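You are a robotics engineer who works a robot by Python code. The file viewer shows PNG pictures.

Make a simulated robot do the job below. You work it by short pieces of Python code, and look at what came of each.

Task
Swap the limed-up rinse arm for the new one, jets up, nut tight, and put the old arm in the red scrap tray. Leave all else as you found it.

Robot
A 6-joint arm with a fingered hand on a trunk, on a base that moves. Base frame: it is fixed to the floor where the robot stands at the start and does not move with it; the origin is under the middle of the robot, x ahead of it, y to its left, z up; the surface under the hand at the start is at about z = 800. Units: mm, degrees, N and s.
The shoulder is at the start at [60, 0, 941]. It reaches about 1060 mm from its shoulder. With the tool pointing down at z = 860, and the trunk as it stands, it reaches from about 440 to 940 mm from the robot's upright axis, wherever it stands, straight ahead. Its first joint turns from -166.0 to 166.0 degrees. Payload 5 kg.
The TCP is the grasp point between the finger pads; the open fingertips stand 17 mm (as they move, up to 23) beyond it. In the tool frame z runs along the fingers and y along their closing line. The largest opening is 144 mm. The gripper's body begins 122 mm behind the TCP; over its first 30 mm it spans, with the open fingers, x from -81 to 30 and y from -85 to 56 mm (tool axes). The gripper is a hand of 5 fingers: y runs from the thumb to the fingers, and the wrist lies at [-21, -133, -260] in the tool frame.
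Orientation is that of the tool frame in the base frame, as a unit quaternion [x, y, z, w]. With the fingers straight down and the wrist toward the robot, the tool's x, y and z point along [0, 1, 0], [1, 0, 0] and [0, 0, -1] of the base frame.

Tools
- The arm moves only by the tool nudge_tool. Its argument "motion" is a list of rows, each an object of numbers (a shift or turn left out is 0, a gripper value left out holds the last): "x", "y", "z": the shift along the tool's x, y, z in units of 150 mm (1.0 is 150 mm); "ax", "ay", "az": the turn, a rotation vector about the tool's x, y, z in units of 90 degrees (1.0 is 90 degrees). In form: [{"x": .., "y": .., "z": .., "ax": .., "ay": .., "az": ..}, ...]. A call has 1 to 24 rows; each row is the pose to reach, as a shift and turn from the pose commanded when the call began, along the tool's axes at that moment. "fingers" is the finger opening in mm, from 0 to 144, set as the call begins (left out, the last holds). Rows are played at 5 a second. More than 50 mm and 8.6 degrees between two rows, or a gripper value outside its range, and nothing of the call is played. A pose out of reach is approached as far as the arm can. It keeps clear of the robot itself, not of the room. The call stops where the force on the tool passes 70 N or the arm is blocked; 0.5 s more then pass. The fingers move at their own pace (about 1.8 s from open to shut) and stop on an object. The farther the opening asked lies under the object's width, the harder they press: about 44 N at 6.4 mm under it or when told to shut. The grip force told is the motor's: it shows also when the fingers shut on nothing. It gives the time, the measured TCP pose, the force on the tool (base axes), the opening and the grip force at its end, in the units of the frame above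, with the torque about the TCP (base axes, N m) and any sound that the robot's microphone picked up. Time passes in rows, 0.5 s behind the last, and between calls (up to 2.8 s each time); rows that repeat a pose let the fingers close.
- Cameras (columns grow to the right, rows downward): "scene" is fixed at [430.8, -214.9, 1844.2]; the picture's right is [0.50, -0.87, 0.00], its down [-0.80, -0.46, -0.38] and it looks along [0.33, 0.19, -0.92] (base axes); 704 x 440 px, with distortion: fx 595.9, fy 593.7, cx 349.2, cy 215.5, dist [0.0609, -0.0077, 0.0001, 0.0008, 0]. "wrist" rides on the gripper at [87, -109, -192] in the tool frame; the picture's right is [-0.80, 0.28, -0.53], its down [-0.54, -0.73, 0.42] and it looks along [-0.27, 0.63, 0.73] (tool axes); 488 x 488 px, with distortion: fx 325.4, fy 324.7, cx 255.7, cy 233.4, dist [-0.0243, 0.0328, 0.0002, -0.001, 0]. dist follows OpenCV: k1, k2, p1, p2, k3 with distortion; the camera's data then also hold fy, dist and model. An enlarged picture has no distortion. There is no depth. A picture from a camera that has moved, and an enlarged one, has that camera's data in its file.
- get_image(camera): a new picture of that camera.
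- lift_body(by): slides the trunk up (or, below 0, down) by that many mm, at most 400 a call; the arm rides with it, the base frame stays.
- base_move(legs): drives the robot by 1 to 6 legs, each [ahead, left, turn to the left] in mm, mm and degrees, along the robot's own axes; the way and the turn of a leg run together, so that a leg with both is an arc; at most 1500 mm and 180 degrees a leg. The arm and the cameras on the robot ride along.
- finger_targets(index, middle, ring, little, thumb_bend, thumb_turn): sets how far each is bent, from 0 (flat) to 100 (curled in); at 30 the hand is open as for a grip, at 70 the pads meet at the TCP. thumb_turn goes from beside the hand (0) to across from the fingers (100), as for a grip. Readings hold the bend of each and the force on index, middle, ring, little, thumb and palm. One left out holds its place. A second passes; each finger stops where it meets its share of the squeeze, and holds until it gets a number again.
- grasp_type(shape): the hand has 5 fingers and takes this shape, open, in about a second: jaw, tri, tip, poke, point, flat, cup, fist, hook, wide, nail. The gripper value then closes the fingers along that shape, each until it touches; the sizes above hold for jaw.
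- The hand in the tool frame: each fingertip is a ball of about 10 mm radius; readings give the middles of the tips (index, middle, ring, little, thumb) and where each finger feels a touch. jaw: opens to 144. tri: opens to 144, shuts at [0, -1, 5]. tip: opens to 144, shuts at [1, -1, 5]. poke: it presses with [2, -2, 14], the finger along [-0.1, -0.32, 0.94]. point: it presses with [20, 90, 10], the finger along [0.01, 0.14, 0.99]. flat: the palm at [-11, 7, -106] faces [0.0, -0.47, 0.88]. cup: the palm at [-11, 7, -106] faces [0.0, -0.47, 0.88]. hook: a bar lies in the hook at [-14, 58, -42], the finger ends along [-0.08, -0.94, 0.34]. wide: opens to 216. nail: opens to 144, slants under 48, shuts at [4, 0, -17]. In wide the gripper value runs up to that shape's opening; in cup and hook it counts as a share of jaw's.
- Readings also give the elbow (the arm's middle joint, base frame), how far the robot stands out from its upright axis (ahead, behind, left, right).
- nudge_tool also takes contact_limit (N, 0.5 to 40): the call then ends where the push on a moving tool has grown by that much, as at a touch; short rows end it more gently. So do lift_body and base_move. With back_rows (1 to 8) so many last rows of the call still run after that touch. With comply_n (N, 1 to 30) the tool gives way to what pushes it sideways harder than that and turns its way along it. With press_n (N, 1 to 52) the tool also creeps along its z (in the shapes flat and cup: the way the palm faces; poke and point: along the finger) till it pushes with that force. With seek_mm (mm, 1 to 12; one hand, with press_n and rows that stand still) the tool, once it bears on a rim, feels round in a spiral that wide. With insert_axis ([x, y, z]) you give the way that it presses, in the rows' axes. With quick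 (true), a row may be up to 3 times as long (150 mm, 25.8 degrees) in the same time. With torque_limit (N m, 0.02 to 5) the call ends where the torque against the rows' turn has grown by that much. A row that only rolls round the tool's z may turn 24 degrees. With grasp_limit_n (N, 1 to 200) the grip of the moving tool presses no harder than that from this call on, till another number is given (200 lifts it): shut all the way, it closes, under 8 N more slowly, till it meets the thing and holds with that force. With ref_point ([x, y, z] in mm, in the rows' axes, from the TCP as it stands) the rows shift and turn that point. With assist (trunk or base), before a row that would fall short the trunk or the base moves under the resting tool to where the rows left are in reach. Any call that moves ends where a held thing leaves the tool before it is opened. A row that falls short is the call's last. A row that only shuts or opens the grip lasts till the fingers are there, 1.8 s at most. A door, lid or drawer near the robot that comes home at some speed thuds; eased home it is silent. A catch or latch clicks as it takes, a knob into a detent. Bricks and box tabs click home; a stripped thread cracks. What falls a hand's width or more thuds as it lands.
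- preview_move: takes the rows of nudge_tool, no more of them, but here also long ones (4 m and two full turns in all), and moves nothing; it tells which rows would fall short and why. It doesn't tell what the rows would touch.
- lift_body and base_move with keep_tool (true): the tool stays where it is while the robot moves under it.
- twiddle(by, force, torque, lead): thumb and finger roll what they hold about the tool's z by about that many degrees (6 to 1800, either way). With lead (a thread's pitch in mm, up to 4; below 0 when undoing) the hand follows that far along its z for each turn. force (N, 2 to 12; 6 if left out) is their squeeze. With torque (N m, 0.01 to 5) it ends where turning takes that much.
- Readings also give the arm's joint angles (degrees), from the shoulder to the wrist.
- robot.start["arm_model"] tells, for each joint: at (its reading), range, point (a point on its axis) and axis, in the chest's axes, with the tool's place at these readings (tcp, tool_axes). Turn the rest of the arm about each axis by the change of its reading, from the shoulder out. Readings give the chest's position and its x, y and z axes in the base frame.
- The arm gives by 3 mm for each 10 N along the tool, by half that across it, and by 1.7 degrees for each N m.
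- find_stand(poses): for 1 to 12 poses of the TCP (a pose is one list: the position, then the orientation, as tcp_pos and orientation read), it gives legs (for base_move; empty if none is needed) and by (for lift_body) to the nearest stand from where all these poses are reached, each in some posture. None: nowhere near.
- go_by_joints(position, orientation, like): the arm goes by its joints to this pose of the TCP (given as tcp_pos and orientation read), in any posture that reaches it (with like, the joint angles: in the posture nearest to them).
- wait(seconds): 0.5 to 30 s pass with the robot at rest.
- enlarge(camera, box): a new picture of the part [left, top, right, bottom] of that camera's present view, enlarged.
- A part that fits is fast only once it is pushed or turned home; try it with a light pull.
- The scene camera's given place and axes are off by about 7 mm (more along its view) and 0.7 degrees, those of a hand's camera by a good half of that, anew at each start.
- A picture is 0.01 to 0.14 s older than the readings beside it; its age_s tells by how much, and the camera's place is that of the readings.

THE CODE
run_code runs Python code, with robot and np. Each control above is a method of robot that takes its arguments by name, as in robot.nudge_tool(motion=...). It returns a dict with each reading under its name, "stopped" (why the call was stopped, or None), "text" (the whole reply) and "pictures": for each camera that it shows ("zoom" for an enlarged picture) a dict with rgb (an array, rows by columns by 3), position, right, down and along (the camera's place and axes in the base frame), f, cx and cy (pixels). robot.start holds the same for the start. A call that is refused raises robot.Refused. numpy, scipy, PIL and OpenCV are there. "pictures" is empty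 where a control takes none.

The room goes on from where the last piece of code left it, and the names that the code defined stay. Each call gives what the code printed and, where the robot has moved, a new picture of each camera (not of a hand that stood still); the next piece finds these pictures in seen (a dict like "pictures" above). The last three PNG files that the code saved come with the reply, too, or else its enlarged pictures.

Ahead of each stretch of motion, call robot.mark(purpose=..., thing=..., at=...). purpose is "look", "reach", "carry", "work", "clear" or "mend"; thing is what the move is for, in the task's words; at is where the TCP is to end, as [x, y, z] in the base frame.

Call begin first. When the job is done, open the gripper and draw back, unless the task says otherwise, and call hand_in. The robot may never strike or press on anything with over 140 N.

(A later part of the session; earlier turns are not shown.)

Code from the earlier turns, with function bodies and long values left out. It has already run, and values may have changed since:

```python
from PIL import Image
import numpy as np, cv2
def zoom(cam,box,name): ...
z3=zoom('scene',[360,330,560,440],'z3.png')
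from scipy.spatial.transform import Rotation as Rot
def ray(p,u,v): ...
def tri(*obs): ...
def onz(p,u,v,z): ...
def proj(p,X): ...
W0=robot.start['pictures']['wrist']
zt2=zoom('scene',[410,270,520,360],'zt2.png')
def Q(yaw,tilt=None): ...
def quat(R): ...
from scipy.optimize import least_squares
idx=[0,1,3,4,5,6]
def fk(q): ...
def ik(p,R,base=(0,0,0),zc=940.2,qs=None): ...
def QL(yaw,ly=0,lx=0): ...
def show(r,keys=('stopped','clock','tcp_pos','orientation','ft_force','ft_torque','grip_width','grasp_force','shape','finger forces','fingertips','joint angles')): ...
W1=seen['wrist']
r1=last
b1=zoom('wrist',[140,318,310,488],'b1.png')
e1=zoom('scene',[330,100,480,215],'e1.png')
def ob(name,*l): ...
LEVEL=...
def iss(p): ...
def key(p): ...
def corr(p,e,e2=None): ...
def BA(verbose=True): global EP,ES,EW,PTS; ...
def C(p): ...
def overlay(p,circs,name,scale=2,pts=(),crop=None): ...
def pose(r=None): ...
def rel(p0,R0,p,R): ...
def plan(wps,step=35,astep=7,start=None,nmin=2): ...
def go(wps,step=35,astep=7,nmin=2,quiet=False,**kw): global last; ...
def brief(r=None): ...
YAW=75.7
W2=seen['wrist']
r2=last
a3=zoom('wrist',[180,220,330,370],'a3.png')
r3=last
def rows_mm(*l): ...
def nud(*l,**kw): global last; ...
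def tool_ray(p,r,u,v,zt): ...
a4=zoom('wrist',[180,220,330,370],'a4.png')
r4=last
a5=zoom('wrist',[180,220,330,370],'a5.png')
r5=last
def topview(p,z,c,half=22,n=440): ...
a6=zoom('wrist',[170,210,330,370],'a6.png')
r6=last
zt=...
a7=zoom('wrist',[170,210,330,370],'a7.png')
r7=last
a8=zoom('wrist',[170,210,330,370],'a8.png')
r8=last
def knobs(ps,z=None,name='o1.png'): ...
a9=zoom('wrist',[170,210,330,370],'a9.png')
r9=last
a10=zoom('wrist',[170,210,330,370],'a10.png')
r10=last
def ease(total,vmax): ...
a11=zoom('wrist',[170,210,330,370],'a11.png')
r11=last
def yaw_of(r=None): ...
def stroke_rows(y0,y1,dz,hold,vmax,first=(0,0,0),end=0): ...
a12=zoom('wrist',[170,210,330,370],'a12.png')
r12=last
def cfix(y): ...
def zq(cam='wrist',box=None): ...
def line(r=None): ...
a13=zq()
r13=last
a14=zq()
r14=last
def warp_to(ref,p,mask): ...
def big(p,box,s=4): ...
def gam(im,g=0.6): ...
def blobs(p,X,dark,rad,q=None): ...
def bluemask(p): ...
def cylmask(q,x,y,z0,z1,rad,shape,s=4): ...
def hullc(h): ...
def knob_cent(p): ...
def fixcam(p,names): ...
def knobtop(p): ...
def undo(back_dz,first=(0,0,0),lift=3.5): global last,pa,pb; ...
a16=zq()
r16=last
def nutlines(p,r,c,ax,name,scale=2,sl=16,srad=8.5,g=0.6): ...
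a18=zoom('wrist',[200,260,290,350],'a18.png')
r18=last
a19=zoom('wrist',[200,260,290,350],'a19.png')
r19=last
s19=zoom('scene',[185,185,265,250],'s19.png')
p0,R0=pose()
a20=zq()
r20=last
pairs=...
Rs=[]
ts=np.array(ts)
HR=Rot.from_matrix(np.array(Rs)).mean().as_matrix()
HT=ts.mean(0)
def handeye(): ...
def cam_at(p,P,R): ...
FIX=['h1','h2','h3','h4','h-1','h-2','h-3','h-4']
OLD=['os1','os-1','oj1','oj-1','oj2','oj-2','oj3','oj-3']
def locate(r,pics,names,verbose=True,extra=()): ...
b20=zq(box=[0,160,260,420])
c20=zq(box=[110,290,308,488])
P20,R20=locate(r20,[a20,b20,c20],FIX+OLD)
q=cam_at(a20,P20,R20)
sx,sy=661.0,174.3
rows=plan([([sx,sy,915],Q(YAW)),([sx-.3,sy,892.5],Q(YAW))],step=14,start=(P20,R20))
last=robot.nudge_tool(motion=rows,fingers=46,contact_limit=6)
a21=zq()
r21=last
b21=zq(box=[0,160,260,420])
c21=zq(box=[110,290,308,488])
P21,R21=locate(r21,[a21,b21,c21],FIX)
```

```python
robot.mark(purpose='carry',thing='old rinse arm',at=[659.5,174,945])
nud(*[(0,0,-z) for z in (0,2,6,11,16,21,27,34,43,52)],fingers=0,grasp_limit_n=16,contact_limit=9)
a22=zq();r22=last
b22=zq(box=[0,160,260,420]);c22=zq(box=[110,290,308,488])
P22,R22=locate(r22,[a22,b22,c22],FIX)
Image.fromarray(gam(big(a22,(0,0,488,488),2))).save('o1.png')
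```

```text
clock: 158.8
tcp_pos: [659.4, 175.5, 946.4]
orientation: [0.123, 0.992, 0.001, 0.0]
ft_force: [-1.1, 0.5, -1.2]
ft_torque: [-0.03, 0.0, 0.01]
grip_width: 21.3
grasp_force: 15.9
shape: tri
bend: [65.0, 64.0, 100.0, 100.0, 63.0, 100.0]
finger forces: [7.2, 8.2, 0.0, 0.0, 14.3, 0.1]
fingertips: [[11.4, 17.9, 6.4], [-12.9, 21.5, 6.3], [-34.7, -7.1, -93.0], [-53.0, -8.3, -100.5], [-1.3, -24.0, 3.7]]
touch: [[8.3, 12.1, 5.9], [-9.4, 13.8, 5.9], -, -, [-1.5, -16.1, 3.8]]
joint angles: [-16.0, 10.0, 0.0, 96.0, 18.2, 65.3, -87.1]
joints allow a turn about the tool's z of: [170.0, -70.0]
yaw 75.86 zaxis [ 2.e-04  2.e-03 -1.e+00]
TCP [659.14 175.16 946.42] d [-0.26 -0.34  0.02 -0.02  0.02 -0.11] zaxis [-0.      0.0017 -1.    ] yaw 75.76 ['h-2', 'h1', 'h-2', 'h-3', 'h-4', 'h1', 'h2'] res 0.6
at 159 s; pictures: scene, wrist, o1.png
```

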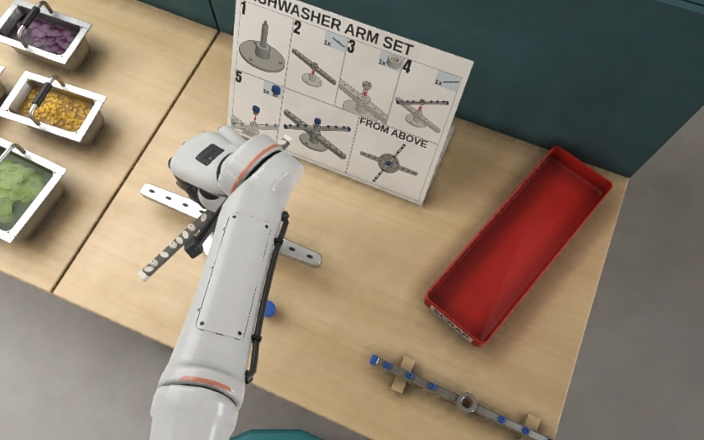

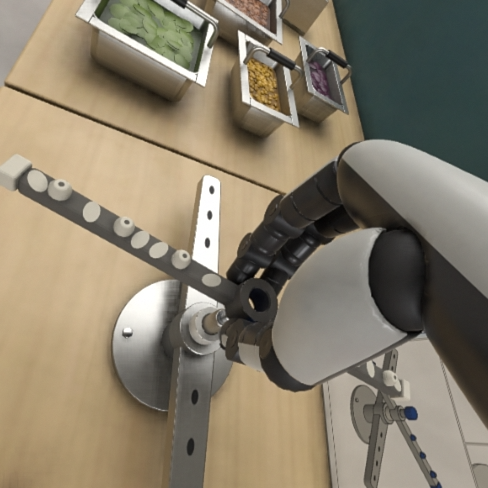

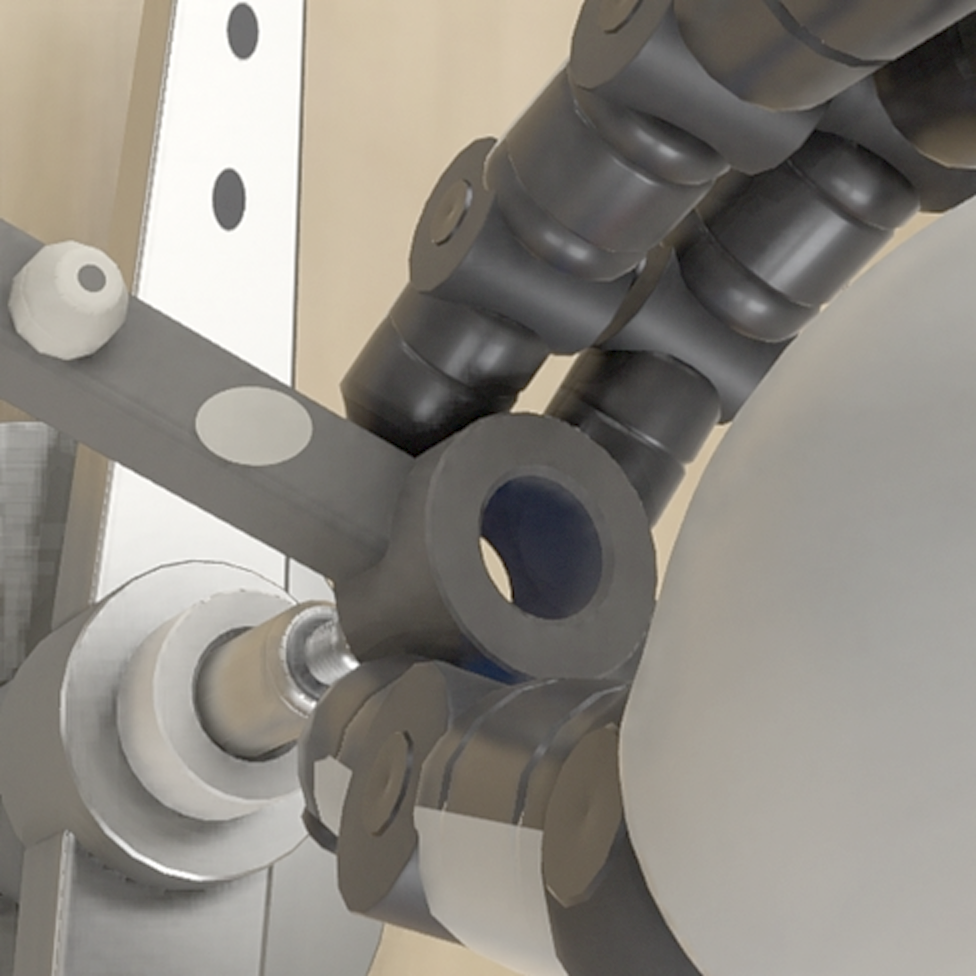

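```python
print('label corner',tri((C(zt2),189,173),(C(b1),320,59)),tri((C(zt2),180,191),(C(b1),290,70)))
print('inner corner',tri((C(zt2),172,130),(C(b1),314,22)))
for z in (840,850,860):
    print(z,[onz(C(zt),*n,z).tolist() for n in [(166,319),(280,415),(533,96),(421,20)]])
print('floor',[onz(C(zt),*n,803).tolist() for n in [(415,52),(508,120)]],[onz(C(zt2),*n,800).tolist() for n in [(152,160),(415,380)]])
print('card',PTS['cardbr'],PTS['cardtr'],onz(C(e1),544,99,800))
zt3=zoom('scene',[520,130,630,220],'zt3.png')
```

```text
label corner (array([ 708.2, -208.6,  829.9]), [0.2, 0.2]) (array([ 707.9, -208.7,  803.6]), [0.2, 0.2])
inner corner (array([ 717.8, -196.4,  835.6]), [0.2, 0.2])
Traceback (most recent call last):
  File "code43", line 5, in <module>
    print(z,[onz(C(zt),*n,z).tolist() for n in [(166,319),(280,415),(533,96),(421,20)]])
                 ~^^^^
  File "code11", line 67, in C
    def C(p): return corr(p,ES) if iss(p) else corr(p,EW,EP.get(key(p)))
                                   ~~~^^^
  File "code11", line 30, in iss
    def iss(p): return abs(p['position'][2]-1844.2)<1
                           ~^^^^^^^^^^^^
TypeError: 'int' object is not subscriptable
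at 159 s; pictures: none, as the robot has not moved
```

```python
ztr=zoom('scene',[410,135,630,360],'zt.png')
zt3=zoom('scene',[520,130,630,220],'zt3.png')
for z in (836,840):
    print(z,[onz(C(ztr),*n,z).tolist() for n in [(168,317),(280,412),(533,96),(421,20)]])
print('floor',[onz(C(ztr),*n,803).tolist() for n in [(415,52),(508,120)]],[onz(C(zt2),*n,800).tolist() for n in [(152,160),(415,380)]])
print('card',PTS['cardbr'],PTS['cardtr'],onz(C(e1),544,99,800))
```

```text
zt.png (442, 704, 3) {'position': array([ 430.8, -214.9, 1844.2]), 'right': array([ 0.4951, -0.8688,  0.    ]), 'down': array([-0.8029, -0.4576, -0.3819]), 'along': array([ 0.3318,  0.1891, -0.9242]), 'f': 1169.2, 'cx': 20.9, 'cy': 158.1, 'age_s': 0.086}
zt3.png (442, 704, 3) {'position': array([ 430.8, -214.9, 1844.2]), 'right': array([ 0.4951, -0.8688,  0.    ]), 'down': array([-0.8029, -0.4576, -0.3819]), 'along': array([ 0.3318,  0.1891, -0.9242]), 'f': 2932.5, 'cx': -747.1, 'cy': 419.3, 'age_s': 0.086}
836 [[714.4, -191.3, 836.0], [686.1, -312.7, 836.0], [1077.1, -400.2, 836.0], [1102.4, -276.0, 836.0]]
840 [[713.2, -191.4, 840.0], [685.1, -312.3, 840.0], [1074.5, -399.5, 840.0], [1099.7, -275.7, 840.0]]
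floor [[1087.4, -286.6, 803.0], [1061.7, -394.1, 803.0]] [[714.1, -194.7, 800.0], [687.9, -312.0, 800.0]]
card [ 882.00644044 -107.17335838  799.89772813] [1033.22530178  -91.88715802 1059.40837688] [1071.9  -88.   800. ]
at 159 s; pictures: zt.png, zt3.png
```

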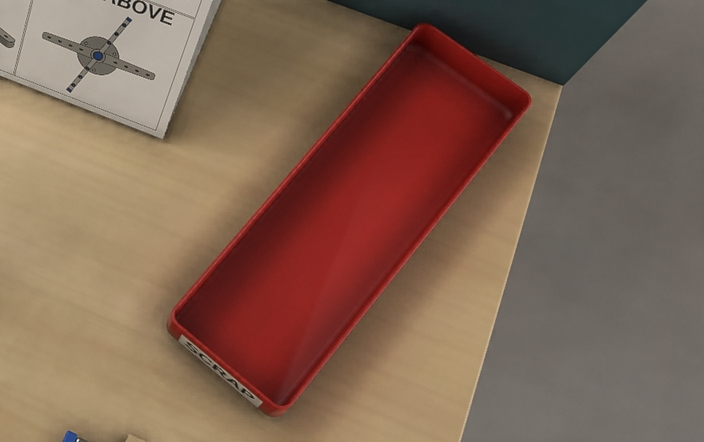

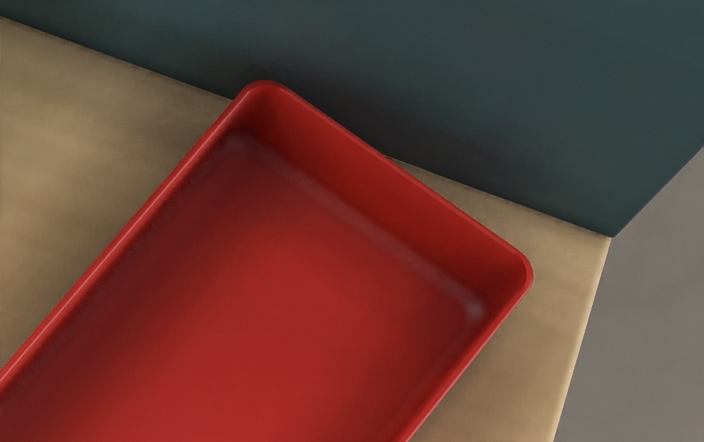

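```python
BASE=(119.8,-158.8,6.35)
qs=np.array(last['joint angles'])[idx]
for yw in (77.6,74,70):
    for z in (885,865,820):
        print(yw,z,*ik([877,-291,z],Q(yw),BASE,940.8,qs))
wps=[([690,-20,945],Q(75)),([770,-220,915],Q(74)),([860,-286,885],Q(74)),([877,-291,858],Q(74)),([877,-291,834],Q(74))]
print(robot.preview_move(motion=plan(wps,step=36))['text'])
```

```text
77.6 885 [  28.    68.3   11.7   -9.2  129.7 -138.2] 1.0
77.6 865 [  28.    64.    22.6   -5.   121.7 -137.2] 0.0
77.6 820 [ 2.800e+01  6.170e+01  3.290e+01 -1.000e-01  1.121e+02 -1.367e+02] 0.0
74 885 [  28.1   60.3   26.4   -3.   118.4 -132.6] 0.0
74 865 [  28.1   59.    31.5   -0.7  113.9 -132.5] 0.0
74 820 [  28.1   58.5   38.7    3.1  106.3 -132.7] 0.0
70 885 [  28.3   55.7   34.5    1.   110.8 -127.7] 0.0
70 865 [  28.3   55.3   38.2    2.8  107.3 -127.8] 0.0
70 820 [  28.3   55.5   44.     6.1  100.7 -128.4] 0.0
every row is in reach
fingertips at the last pose, as now bent (base frame): [[868.0, -272.0, 828.0], [892.0, -276.0, 828.0], [906.0, -309.0, 927.0], [923.0, -315.0, 934.0], [868.0, -316.0, 830.0]]
at 159 s; pictures: scene, wrist
```

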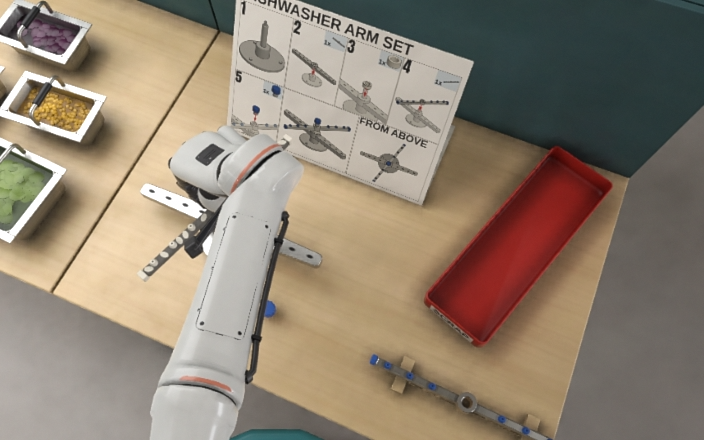

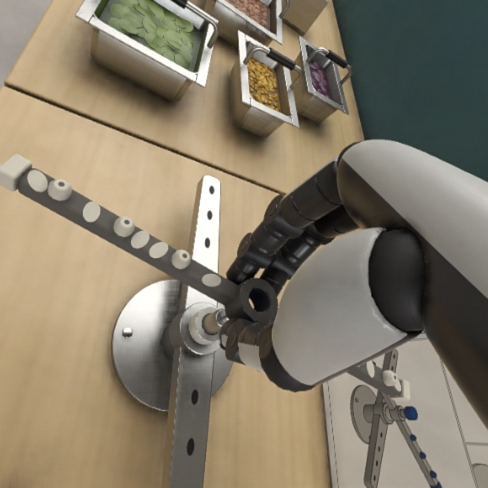

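```python
robot.mark(purpose='carry',thing='old rinse arm',at=[877,-291,820])
go([([690,-20,945],Q(75)),([770,-220,915],Q(74.5)),([860,-286,885],Q(74.5)),([877,-291,864],Q(74.5))],step=36)
r23=last
s23=zoom('scene',[410,135,630,360],'s23.png')
```

```text
18 rows
clock: 162.9
tcp_pos: [872.7, -292.9, 864.0]
orientation: [0.138, 0.99, -0.001, -0.001]
ft_force: [-1.2, 0.2, -1.8]
ft_torque: [0.03, -0.05, -0.02]
grip_width: 21.7
grasp_force: 15.7
shape: tri
bend: [65.0, 64.0, 100.0, 100.0, 63.0, 100.0]
finger forces: [7.4, 10.0, 0.0, 0.0, 15.1, 0.1]
fingertips: [[11.4, 17.9, 6.4], [-12.9, 21.5, 6.3], [-34.7, -7.1, -93.0], [-53.0, -8.3, -100.5], [0.0, -24.0, 4.2]]
touch: [[8.3, 12.7, 4.5], [-9.4, 14.4, 4.5], -, -, [-1.4, -15.7, 3.7]]
joint angles: [28.4, 57.5, 0.0, 34.0, -0.6, 113.3, -133.2]
joints allow a turn about the tool's z of: [190.0, 0.0]
yaw 74.13 zaxis [-0.0023 -0.0017 -1.    ]
s23.png (442, 704, 3) {'position': array([ 430.8, -214.9, 1844.2]), 'right': array([ 0.4951, -0.8688,  0.    ]), 'down': array([-0.8029, -0.4576, -0.3819]), 'along': array([ 0.3318,  0.1891, -0.9242]), 'f': 1169.2, 'cx': 20.9, 'cy': 158.1, 'age_s': 0.07}
at 163 s; pictures: scene, wrist, s23.png
```

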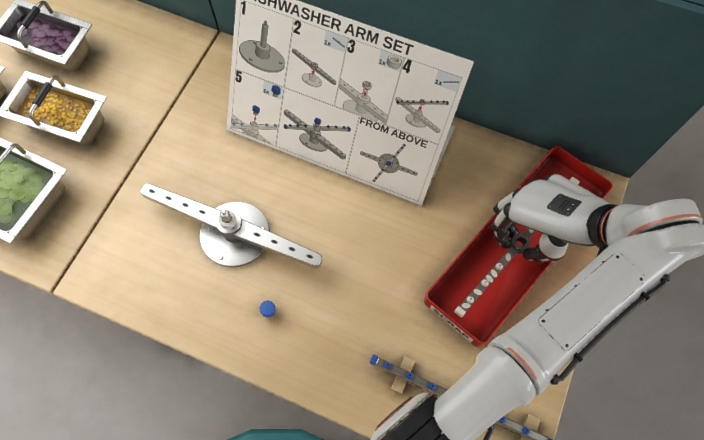

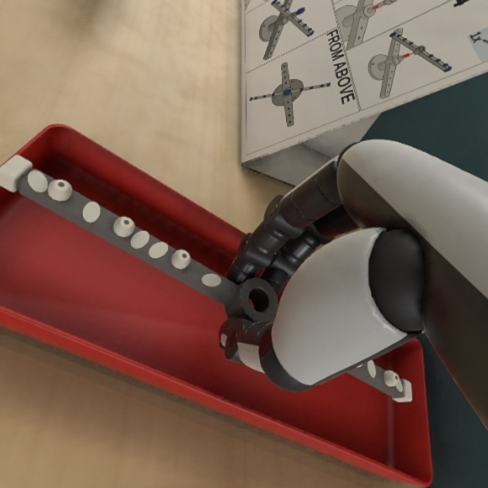

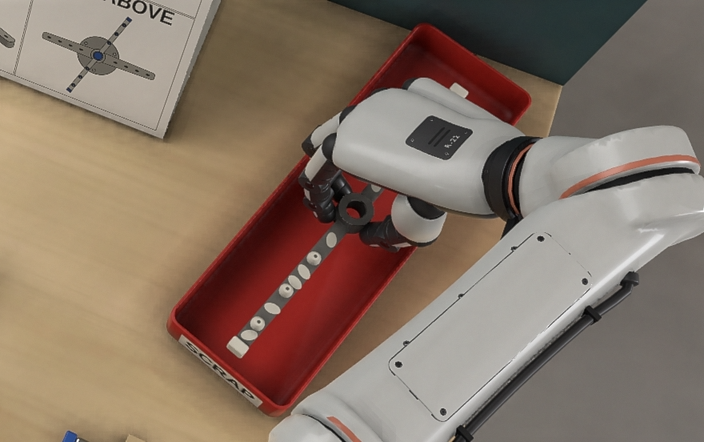

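```python
print(onz(C(s23),233,354,862),onz(C(s23),461,86,862))
p0,R0=pose()
rows=[rel(p0,R0,[x,y,z],R0) for x,y,z in [(875,-292.5,856),(878,-292,844),(879,-292,832),(879,-292,826),(879,-292,823),(879,-292,820),(879,-292,817),(879,-292,814)]]
last=robot.nudge_tool(motion=rows,contact_limit=3);brief();r24=last
s24=zoom('scene',[195,185,265,245],'s24.png')
s25=zoom('scene',[235,285,305,335],'s25.png')
```

```text
[ 704.9 -254.6  862. ] [1037.7 -333.   862. ]
clock: 165.7
tcp_pos: [881.5, -291.9, 821.5]
orientation: [0.138, 0.99, -0.001, -0.001]
ft_force: [-0.2, 0.2, -1.3]
ft_torque: [-0.02, 0.01, 0.0]
grip_width: 21.7
grasp_force: 16.1
shape: tri
bend: [65.0, 64.0, 100.0, 100.0, 63.0, 100.0]
finger forces: [7.7, 10.2, 0.0, 0.1, 15.6, 0.0]
fingertips: [[11.4, 17.9, 6.4], [-12.9, 21.5, 6.3], [-34.7, -7.1, -93.0], [-53.0, -8.3, -100.5], [0.0, -24.0, 4.2]]
touch: [[7.7, 12.1, 5.5], [-9.1, 13.9, 5.2], -, -, [-1.7, -16.5, 3.3]]
joint angles: [28.1, 59.6, 0.0, 36.1, 2.1, 108.1, -132.9]
joints allow a turn about the tool's z of: [80.0, 0.0]
stopped in row 8: the force on the tool changed by as much as was asked; the commanded pose now lies on the row's line, as far along as the tool got
yaw 74.13 zaxis [-0.0023 -0.0017 -1.    ]
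s24.png (442, 704, 3) {'position': array([ 430.8, -214.9, 1844.2]), 'right': array([ 0.4951, -0.8688,  0.    ]), 'down': array([-0.8029, -0.4576, -0.3819]), 'along': array([ 0.3318,  0.1891, -0.9242]), 'f': 4374.8, 'cx': 1224.6, 'cy': 224.3, 'age_s': 0.101}
s25.png (442, 704, 3) {'position': array([ 430.8, -214.9, 1844.2]), 'right': array([ 0.4951, -0.8688,  0.    ]), 'down': array([-0.8029, -0.4576, -0.3819]), 'along': array([ 0.3318,  0.1891, -0.9242]), 'f': 5252.6, 'cx': 1048.5, 'cy': -613.1, 'age_s': 0.101}
at 166 s; pictures: scene, wrist, s24.png, s25.png
```

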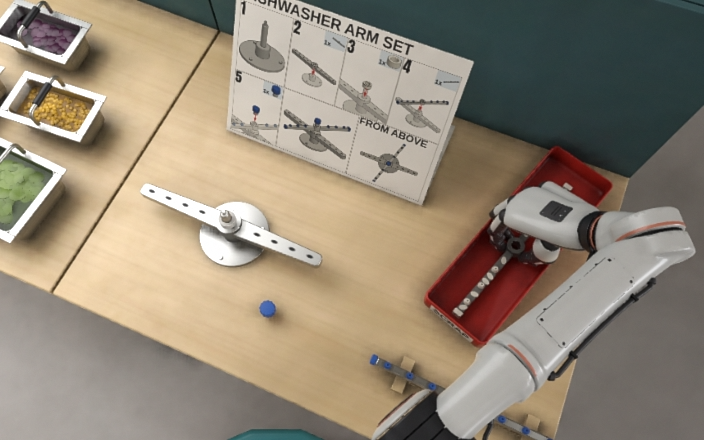

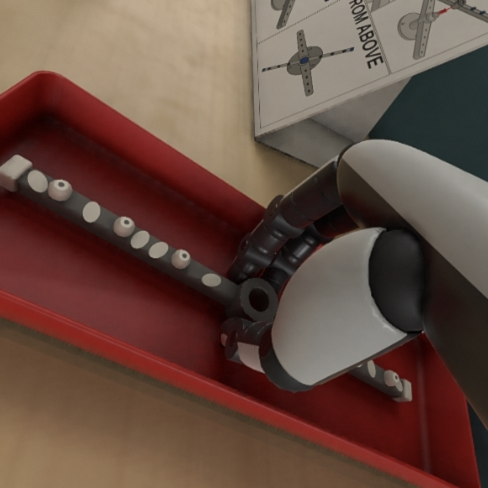

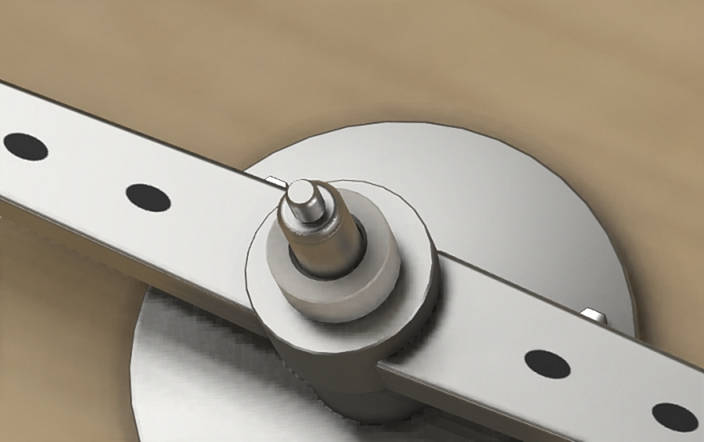

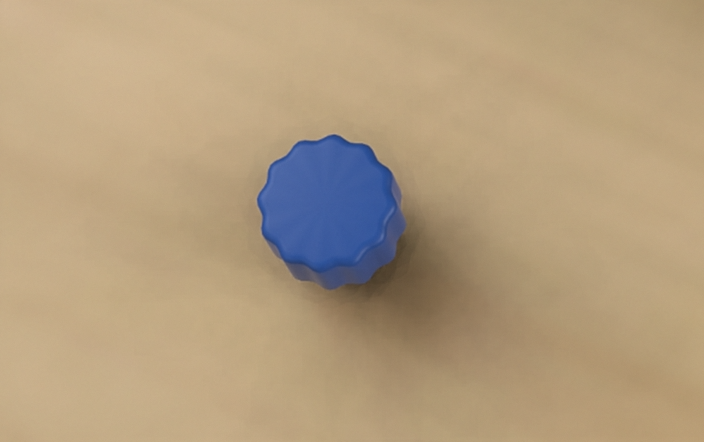

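```python
NH=np.array([592.3,-329.3]);NYAW=4.4
p0,R0=pose()
wps=[([p0[0]-3,p0[1],850],R0),([p0[0]-30,p0[1]-3,885],Q(70)),([650,-322,895],Q(18)),([NH[0],NH[1],865],Q(NYAW))]
rows=[dict(x=0,y=0,z=0)]*3+plan(wps,step=32)
print(len(rows),robot.preview_move(motion=rows)['text'])
robot.mark(purpose='reach',thing='new rinse arm',at=[NH[0],NH[1],825])
last=robot.nudge_tool(motion=rows,fingers=48);brief();r26=last
a26=zq();b26=zq(box=[0,120,260,380]);c26=zq(box=[270,290,468,488])
s26=zoom('scene',[410,135,630,360],'s26.png')
Image.fromarray(np.hstack([a26['rgb'],b26['rgb'],c26['rgb']])).save('o1.png')
```

```text
17 every row is in reach
fingertips at the last pose, as now bent (base frame): [[608.0, -316.0, 858.0], [613.0, -340.0, 858.0], [587.0, -365.0, 957.0], [587.0, -383.0, 964.0], [567.0, -331.0, 860.0]]
clock: 171.4
tcp_pos: [591.7, -328.4, 864.9]
orientation: [0.678, 0.735, -0.001, 0.001]
ft_force: [-0.6, -0.8, 0.4]
ft_torque: [-0.03, -0.02, 0.0]
grip_width: 47.7
grasp_force: 0.0
shape: tri
bend: [56.0, 57.0, 95.0, 96.0, 57.0, 100.0]
finger forces: [0.0, 0.1, 0.0, 0.1, 0.1, 0.1]
fingertips: [[12.8, 33.7, 5.6], [-11.7, 33.9, 6.4], [-34.7, -10.1, -79.4], [-51.3, -11.8, -88.5], [-0.3, -34.4, 4.4]]
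joint angles: [42.8, -10.5, 0.0, 130.3, 29.0, 43.9, -80.3]
joints allow a turn about the tool's z of: [10.0, -90.0]
yaw 4.62 zaxis [ 1.0e-04 -2.8e-03 -1.0e+00]
s26.png (442, 704, 3) {'position': array([ 430.8, -214.9, 1844.2]), 'right': array([ 0.4951, -0.8688,  0.    ]), 'down': array([-0.8029, -0.4576, -0.3819]), 'along': array([ 0.3318,  0.1891, -0.9242]), 'f': 1169.2, 'cx': 20.9, 'cy': 158.1, 'age_s': 0.106}
at 171 s; pictures: scene, wrist, s26.png, o1.png
```

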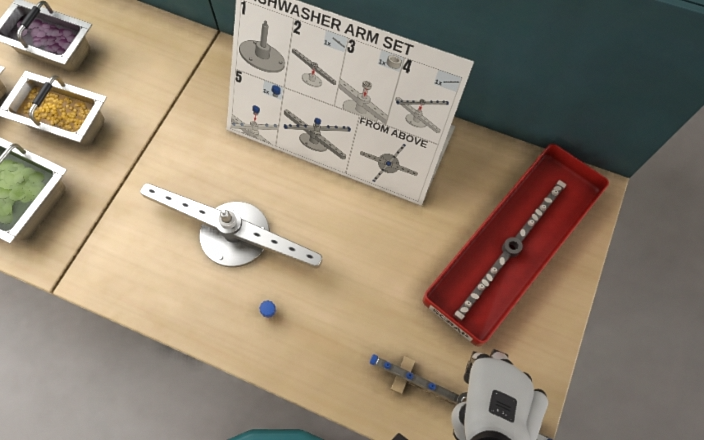

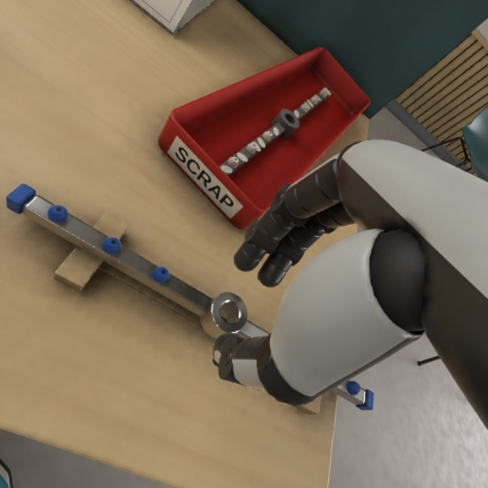

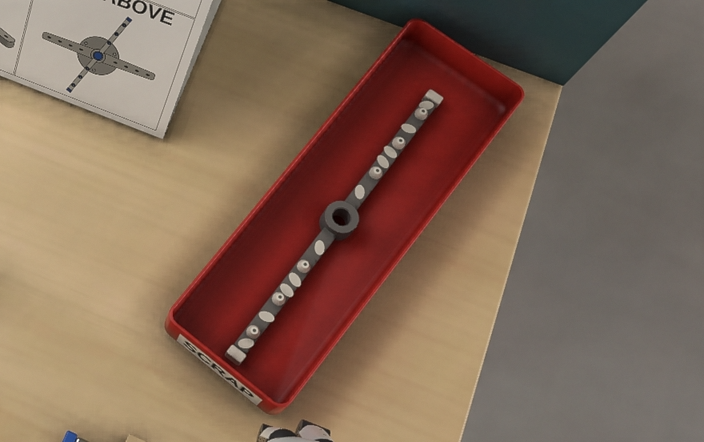

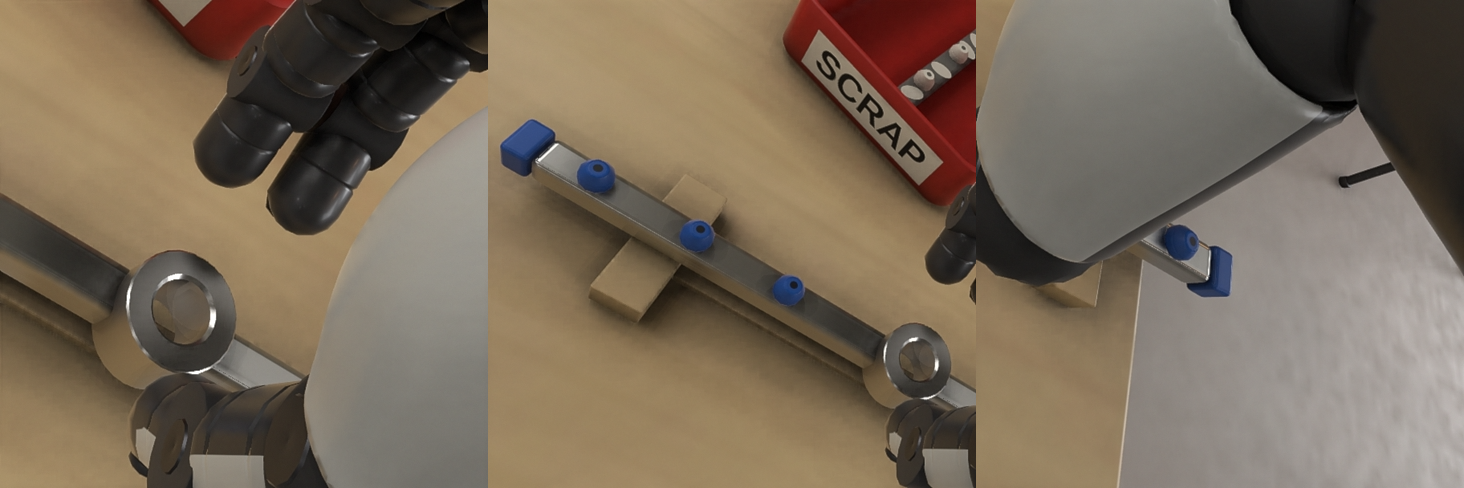

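```python
print('tray corners now',[onz(C(s26),*n,836).tolist() for n in [(166,317),(276,410),(526,92),(413,17)]])
ob('nj-1',(b26,305,285.5));ob('nj-2',(b26,212.5,229.5));ob('nj-3',(b26,109.5,168.5),(z3,98.5,170.5));ob('nj3',(c26,213,240.5));ob('nhub',(a26,181,311.5))
LEVEL[3]+=['nj-3']
PTS_old=dict(PTS);EW_old=EW.copy();ES_old=ES.copy();EP_old=dict(EP)
BA(False);PN={k:v.copy() for k,v in PTS.items()}
for k in ['nhub','nj-3','nj-2','nj-1','nj1','nj2','nj3','nut','oj1']: print(k,PN[k].round(1))
print(EW.round(2),EP[key(a26)].round(2))
PTS=PTS_old;EW=EW_old;ES=ES_old;EP=EP_old
for k in PN:
    if k.startswith('nj') or k=='nhub': PTS[k]=PN[k]
P26,R26=locate(r26,[],[],extra=[(b26,'nj-1',np.array([305,285.5])),(b26,'nj-2',np.array([212.5,229.5])),(b26,'nj-3',np.array([109.5,168.5])),(c26,'nj3',np.array([213,240.5]))])
q=cam_at(a26,P26,R26)
for z in (826,828,830): print(onz(q,181,311.5,z))
print((PN['nj1']+PN['nj-1'])/2,(PN['nj3']+PN['nj-3'])/2)
```

```text
tray corners now [[713.5, -189.8, 836.0], [686.0, -309.0, 836.0], [1077.9, -392.9, 836.0], [1101.7, -267.9, 836.0]]
nhub [ 591.  -328.7  831.6]
nj-3 [ 581.1 -189.3  831.3]
nj-2 [ 584.1 -229.4  831.3]
nj-1 [ 587.  -269.2  831.4]
nj1 [ 595.9 -388.5  831.1]
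nj2 [ 599.  -428.5  831.2]
nj3 [ 602.1 -467.9  831.3]
nut [661.  174.3 931.2]
oj1 [718.8 159.2 899.8]
[ 1.68  1.11  3.69 -0.17 -0.09 -0.18] [-0.04 -0.07  0.13 -0.04 -0.    0.04]
TCP [ 591.16 -328.58  865.48] d [-0.54 -0.18  0.58  0.01  0.01  0.12] zaxis [-1.0e-04 -2.7e-03 -1.0e+00] yaw 4.74 ['nj-1', 'nj-2', 'nj-3', 'nj3'] res 0.4
[ 593.8 -330.6  826. ]
[ 592.8 -329.9  828. ]
[ 591.7 -329.2  830. ]
[ 591.42577383 -328.87481681  831.24909796] [ 591.61777908 -328.61723798  831.2827559 ]
at 171 s; pictures: none, as the robot has not moved
```

```python
robot.mark(purpose='reach',thing='new rinse arm',at=[591.4,-328.4,827.3])
rows=plan([([591.4,-328.4,827.3],Q(NYAW))],step=14,start=(P26,R26))
last=robot.nudge_tool(motion=rows,contact_limit=6);line()
if not last['stopped']:
    nud(*[(0,0,0)]*6,fingers=0,grasp_limit_n=16)
a27=zq();r27=last;b27=zq(box=[0,120,260,380])
Image.fromarray(gam(np.hstack([a21['rgb'],a27['rgb'],b27['rgb']]))).save('o1.png')
```

```text
t 173.3 tcp [592.6, -329.1, 825.7] yaw 4.3 F [0.4, 0.2, -0.2] T [0.01, 0.04, 0.0] w 47.7 ff [0.0, 0.0, 0.0, 0.0, 0.1, 0.1] stopped None
clock: 176.0
tcp_pos: [593.0, -329.2, 825.5]
orientation: [0.68, 0.733, -0.001, 0.001]
ft_force: [-0.2, 0.4, 0.1]
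mean force: [0.05, 0.19, 0.05]
ft_torque: [-0.01, -0.01, -0.04]
grip_width: 21.5
grasp_force: 14.0
shape: tri
bend: [65.0, 64.0, 100.0, 100.0, 63.0, 100.0]
finger forces: [6.9, 6.1, 0.1, 0.1, 12.0, 0.1]
fingertips: [[13.3, 18.8, 5.7], [-12.3, 20.3, 5.3], [-35.8, -7.5, -92.7], [-51.9, -7.7, -99.9], [-0.1, -23.4, 3.8]]
touch: [[8.8, 12.7, 6.0], [-8.2, 14.5, 4.5], -, -, [-1.2, -15.7, 4.3]]
joint angles: [42.7, -7.2, 0.0, 133.4, 36.5, 38.0, -85.5]
joints allow a turn about the tool's z of: [10.0, -90.0]
yaw 4.3 zaxis [ 1.0e-04 -2.8e-03 -1.0e+00]
at 176 s; pictures: scene, wrist, o1.png
```

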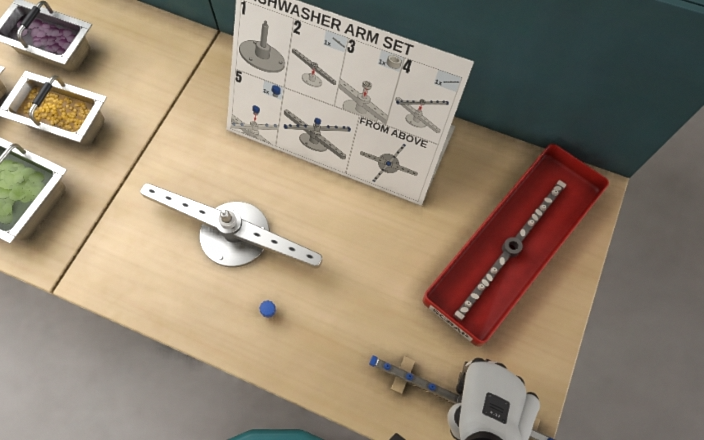

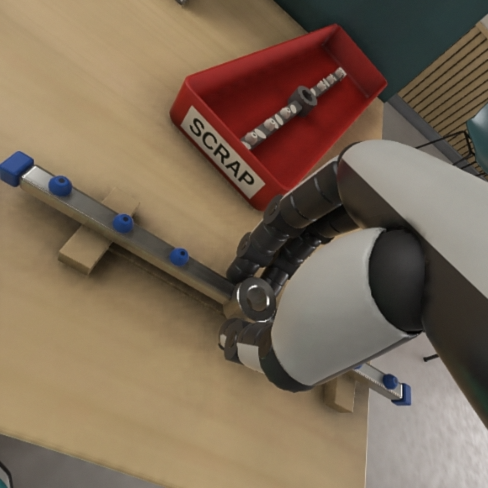

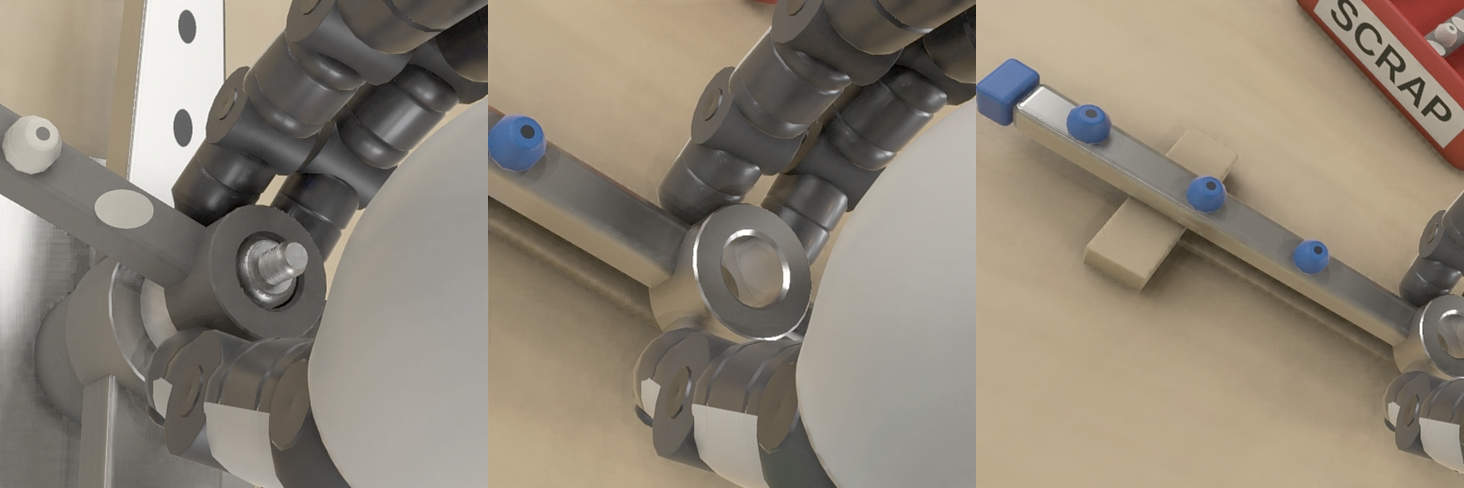

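```python
p0,R0=pose()
robot.mark(purpose='carry',thing='new rinse arm',at=[659.8,174.2,893.5])
wps=[([p0[0],p0[1],858],R0),([600,-230,925],Q(18)),([642,70,955],Q(62)),([659.6,174.2,942],Q(YAW))]
print(robot.preview_move(motion=plan(wps,step=34,astep=6))['text'])
go(wps,step=34,astep=6);r28=last
a28=zq();b28=zq(box=[0,160,260,420]);c28=zq(box=[110,290,308,488])
P28,R28=locate(r28,[a28,b28,c28],FIX)
Image.fromarray(gam(np.hstack([a22['rgb'],a28['rgb'],b28['rgb']]))).save('o1.png')
```

```text
every row is in reach
fingertips at the last pose, as now bent (base frame): [[651.0, 195.0, 940.0], [677.0, 190.0, 941.0], [692.0, 157.0, 1039.0], [707.0, 152.0, 1046.0], [653.0, 151.0, 942.0]]
20 rows
clock: 181.1
tcp_pos: [659.3, 174.7, 945.8]
orientation: [0.129, 0.992, 0.004, 0.0]
ft_force: [0.0, 0.1, -2.0]
ft_torque: [0.0, -0.02, 0.02]
grip_width: 21.8
grasp_force: 16.3
shape: tri
bend: [64.0, 65.0, 100.0, 100.0, 63.0, 100.0]
finger forces: [9.5, 9.2, 0.1, 0.0, 14.8, 0.0]
fingertips: [[12.6, 19.1, 6.1], [-11.8, 20.8, 4.3], [-36.1, -5.8, -92.6], [-53.5, -8.1, -100.3], [1.2, -24.4, 3.3]]
touch: [[7.5, 12.7, 5.9], [-7.8, 13.6, 4.5], -, -, [-1.3, -16.1, 4.9]]
joint angles: [-15.6, 9.7, 0.0, 96.7, 19.2, 64.5, -87.3]
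joints allow a turn about the tool's z of: [180.0, -70.0]
yaw 75.18 zaxis [ 0.001   0.0079 -1.    ]
TCP [660.05 173.53 945.44] d [ 0.75 -1.17 -0.36 -0.06 -0.04 -0.03] zaxis [ 0.0018  0.0069 -1.    ] yaw 75.15 ['h-2', 'h1', 'h-2', 'h-3', 'h-4', 'h1', 'h2'] res 0.5
at 181 s; pictures: scene, wrist, o1.png
```

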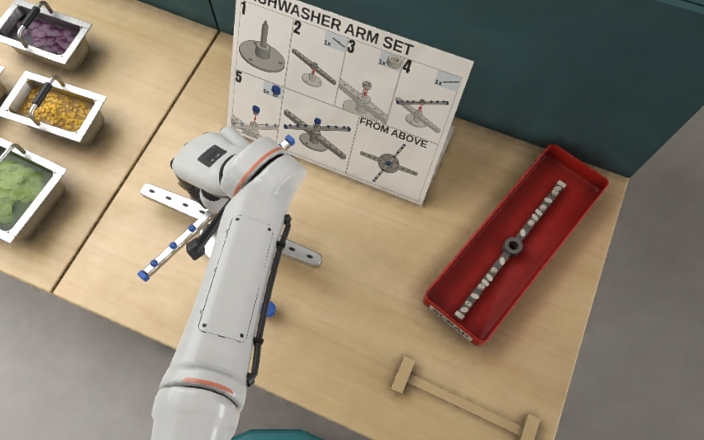

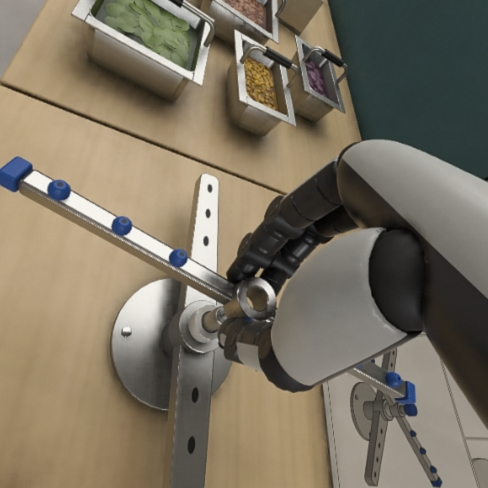

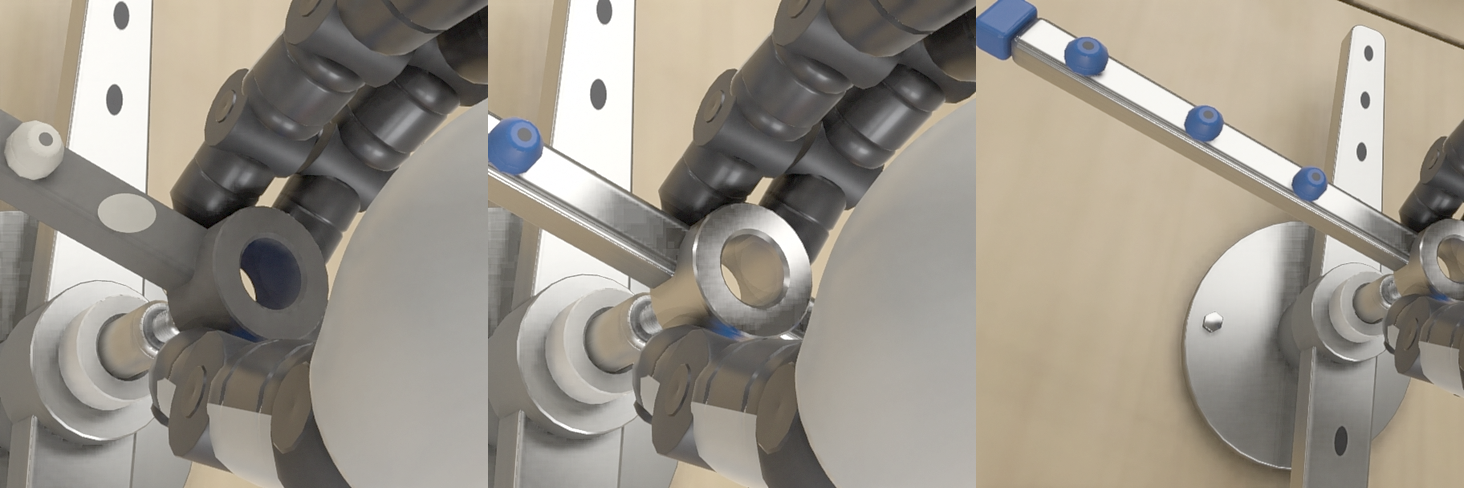

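```python
def in_tool(p,u,v,zt_):
    q=cam_at(p,np.zeros(3),np.eye(3));o,d=ray(q,u,v);return o+d*(zt_-o[2])/d[2]
print('old on spindle',in_tool(a21,268,272.5,-3.4),R21.T@(np.array([sx,sy,897])-P21))
print('old lifted',in_tool(a22,271,274,-3.4))
hn=in_tool(a28,264.5,270,-3.2);print('new',hn)
Rt=Q(75.6)
tgt=np.array([sx,sy,0])-Rt@np.array([hn[0],hn[1],0]);print(tgt)
zs=[937,927,919,914,910,906,902,898,895,893,891,889]
rows=[rel(P28,R28,[tgt[0],tgt[1],z],Rt) for z in zs]
robot.mark(purpose='carry',thing='new rinse arm',at=[tgt[0],tgt[1],893.5])
last=robot.nudge_tool(motion=rows,contact_limit=5);brief();r29=last
a29=zq();b29=zq(box=[0,160,260,420]);c29=zq(box=[110,290,308,488])
P29,R29=locate(r29,[a29,b29,c29],FIX)
Image.fromarray(gam(np.hstack([a21['rgb'],a29['rgb'],b29['rgb']]))).save('o1.png')
```

```text
old on spindle [-2.19119729  0.97360757 -3.4       ] [-1.35617669  0.71813293 -3.38643398]
old lifted [-3.03076026  1.05122215 -3.4       ]
new [-1.24772873  1.1671359  -3.2       ]
[659.50121607 173.47982934   0.        ]
clock: 184.7
tcp_pos: [658.5, 173.3, 892.8]
orientation: [0.121, 0.993, 0.001, 0.0]
ft_force: [-2.9, 0.9, -1.0]
ft_torque: [0.04, -0.04, 0.02]
grip_width: 19.3
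grasp_force: 16.1
shape: tri
bend: [67.0, 66.0, 100.0, 100.0, 65.0, 100.0]
finger forces: [6.6, 6.8, 0.1, 0.0, 12.1, 0.1]
fingertips: [[11.7, 15.3, 5.4], [-12.9, 18.6, 5.4], [-35.5, -5.1, -92.7], [-51.6, -7.8, -99.5], [1.1, -19.4, 2.9]]
touch: [[9.0, 11.7, 4.8], [-10.4, 14.7, 8.4], -, -, [0.4, -13.7, 3.1]]
joint angles: [-15.8, 11.9, 0.0, 101.3, 23.7, 58.5, -91.0]
joints allow a turn about the tool's z of: [30.0, -70.0]
stopped in row 12: the force on the tool changed by as much as was asked; the commanded pose now lies on the row's line, as far along as the tool got
yaw 76.11 zaxis [ 2.e-04  2.e-03 -1.e+00]
TCP [658.72 173.32 892.55] d [ 0.22  0.02 -0.25 -0.04 -0.01 -0.02] zaxis [ 4.0e-04  1.4e-03 -1.0e+00] yaw 76.08 ['h-1', 'h1', 'h-1', 'h-2', 'h-3', 'h1', 'h2'] res 0.5
at 185 s; pictures: scene, wrist, o1.png
```

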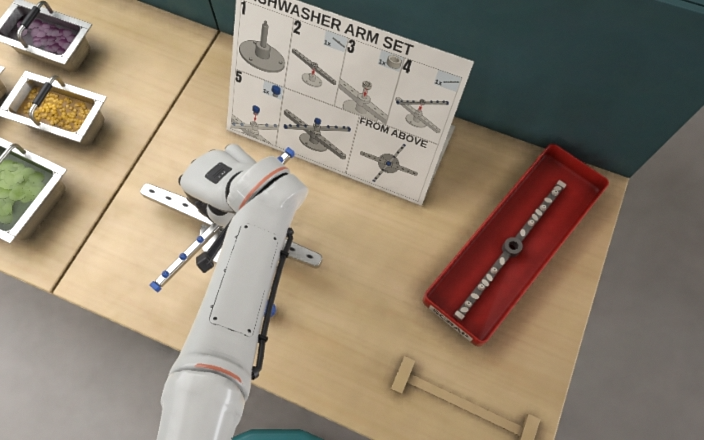

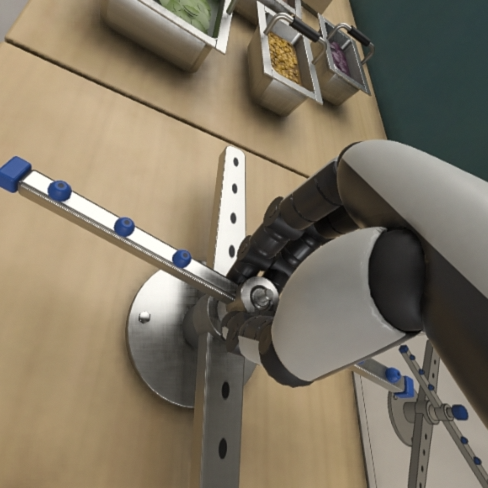

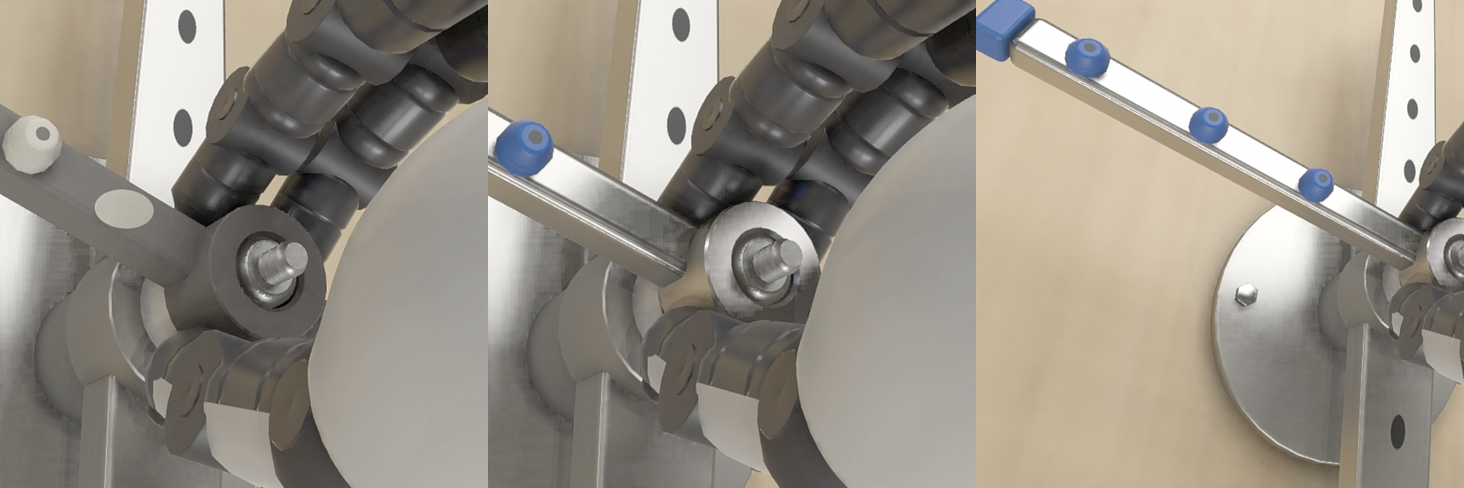

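```python
print([onz(C(s25),328.5,203,z).tolist() for z in (829,831,833)])
NT=onz(C(s25),328.5,203,831)
robot.mark(purpose='reach',thing='nut',at=[NT[0],NT[1],828])
rows=[dict(x=0,y=0,z=0)]*3+plan([([P29[0],P29[1],925],Q(YAW)),([642,148,945],Q(YAW)),([580,62,925],Q(YAW)),([NT[0],NT[1],862],Q(YAW))],step=28,start=(P29,R29))
last=robot.nudge_tool(motion=rows,fingers=48);brief();r30=last
a30=zq()
s30=zoom('scene',[130,140,330,300],'s30.png')
Image.fromarray(gam(big(a30,(0,0,488,488),2))).save('o1.png')
```

```text
[[565.6, 38.1, 829.0], [565.3, 37.6, 831.0], [565.0, 37.1, 833.0]]
clock: 189.8
tcp_pos: [564.6, 37.8, 862.3]
orientation: [0.126, 0.992, -0.001, 0.001]
ft_force: [0.7, 0.3, 0.3]
ft_torque: [-0.04, 0.01, 0.0]
grip_width: 50.0
grasp_force: 0.1
shape: tri
bend: [57.0, 57.0, 95.0, 96.0, 56.0, 100.0]
finger forces: [0.1, 0.0, 0.1, 0.1, 0.0, 0.0]
fingertips: [[12.0, 34.2, 5.0], [-12.7, 34.3, 4.7], [-35.3, -9.7, -79.3], [-50.8, -10.6, -87.6], [-0.5, -35.5, 4.1]]
joint angles: [-2.2, -6.0, 0.0, 126.3, 27.4, 61.6, -109.1]
joints allow a turn about the tool's z of: [30.0, -70.0]
yaw 75.52 zaxis [ 0.0017 -0.0022 -1.    ]
s30.png (442, 704, 3) {'position': array([ 430.8, -214.9, 1844.2]), 'right': array([ 0.4951, -0.8688,  0.    ]), 'down': array([-0.8029, -0.4576, -0.3819]), 'along': array([ 0.3318,  0.1891, -0.9242]), 'f': 1641.1, 'cx': 678.1, 'cy': 208.3, 'age_s': 0.075}
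at 190 s; pictures: scene, wrist, s30.png, o1.png
```

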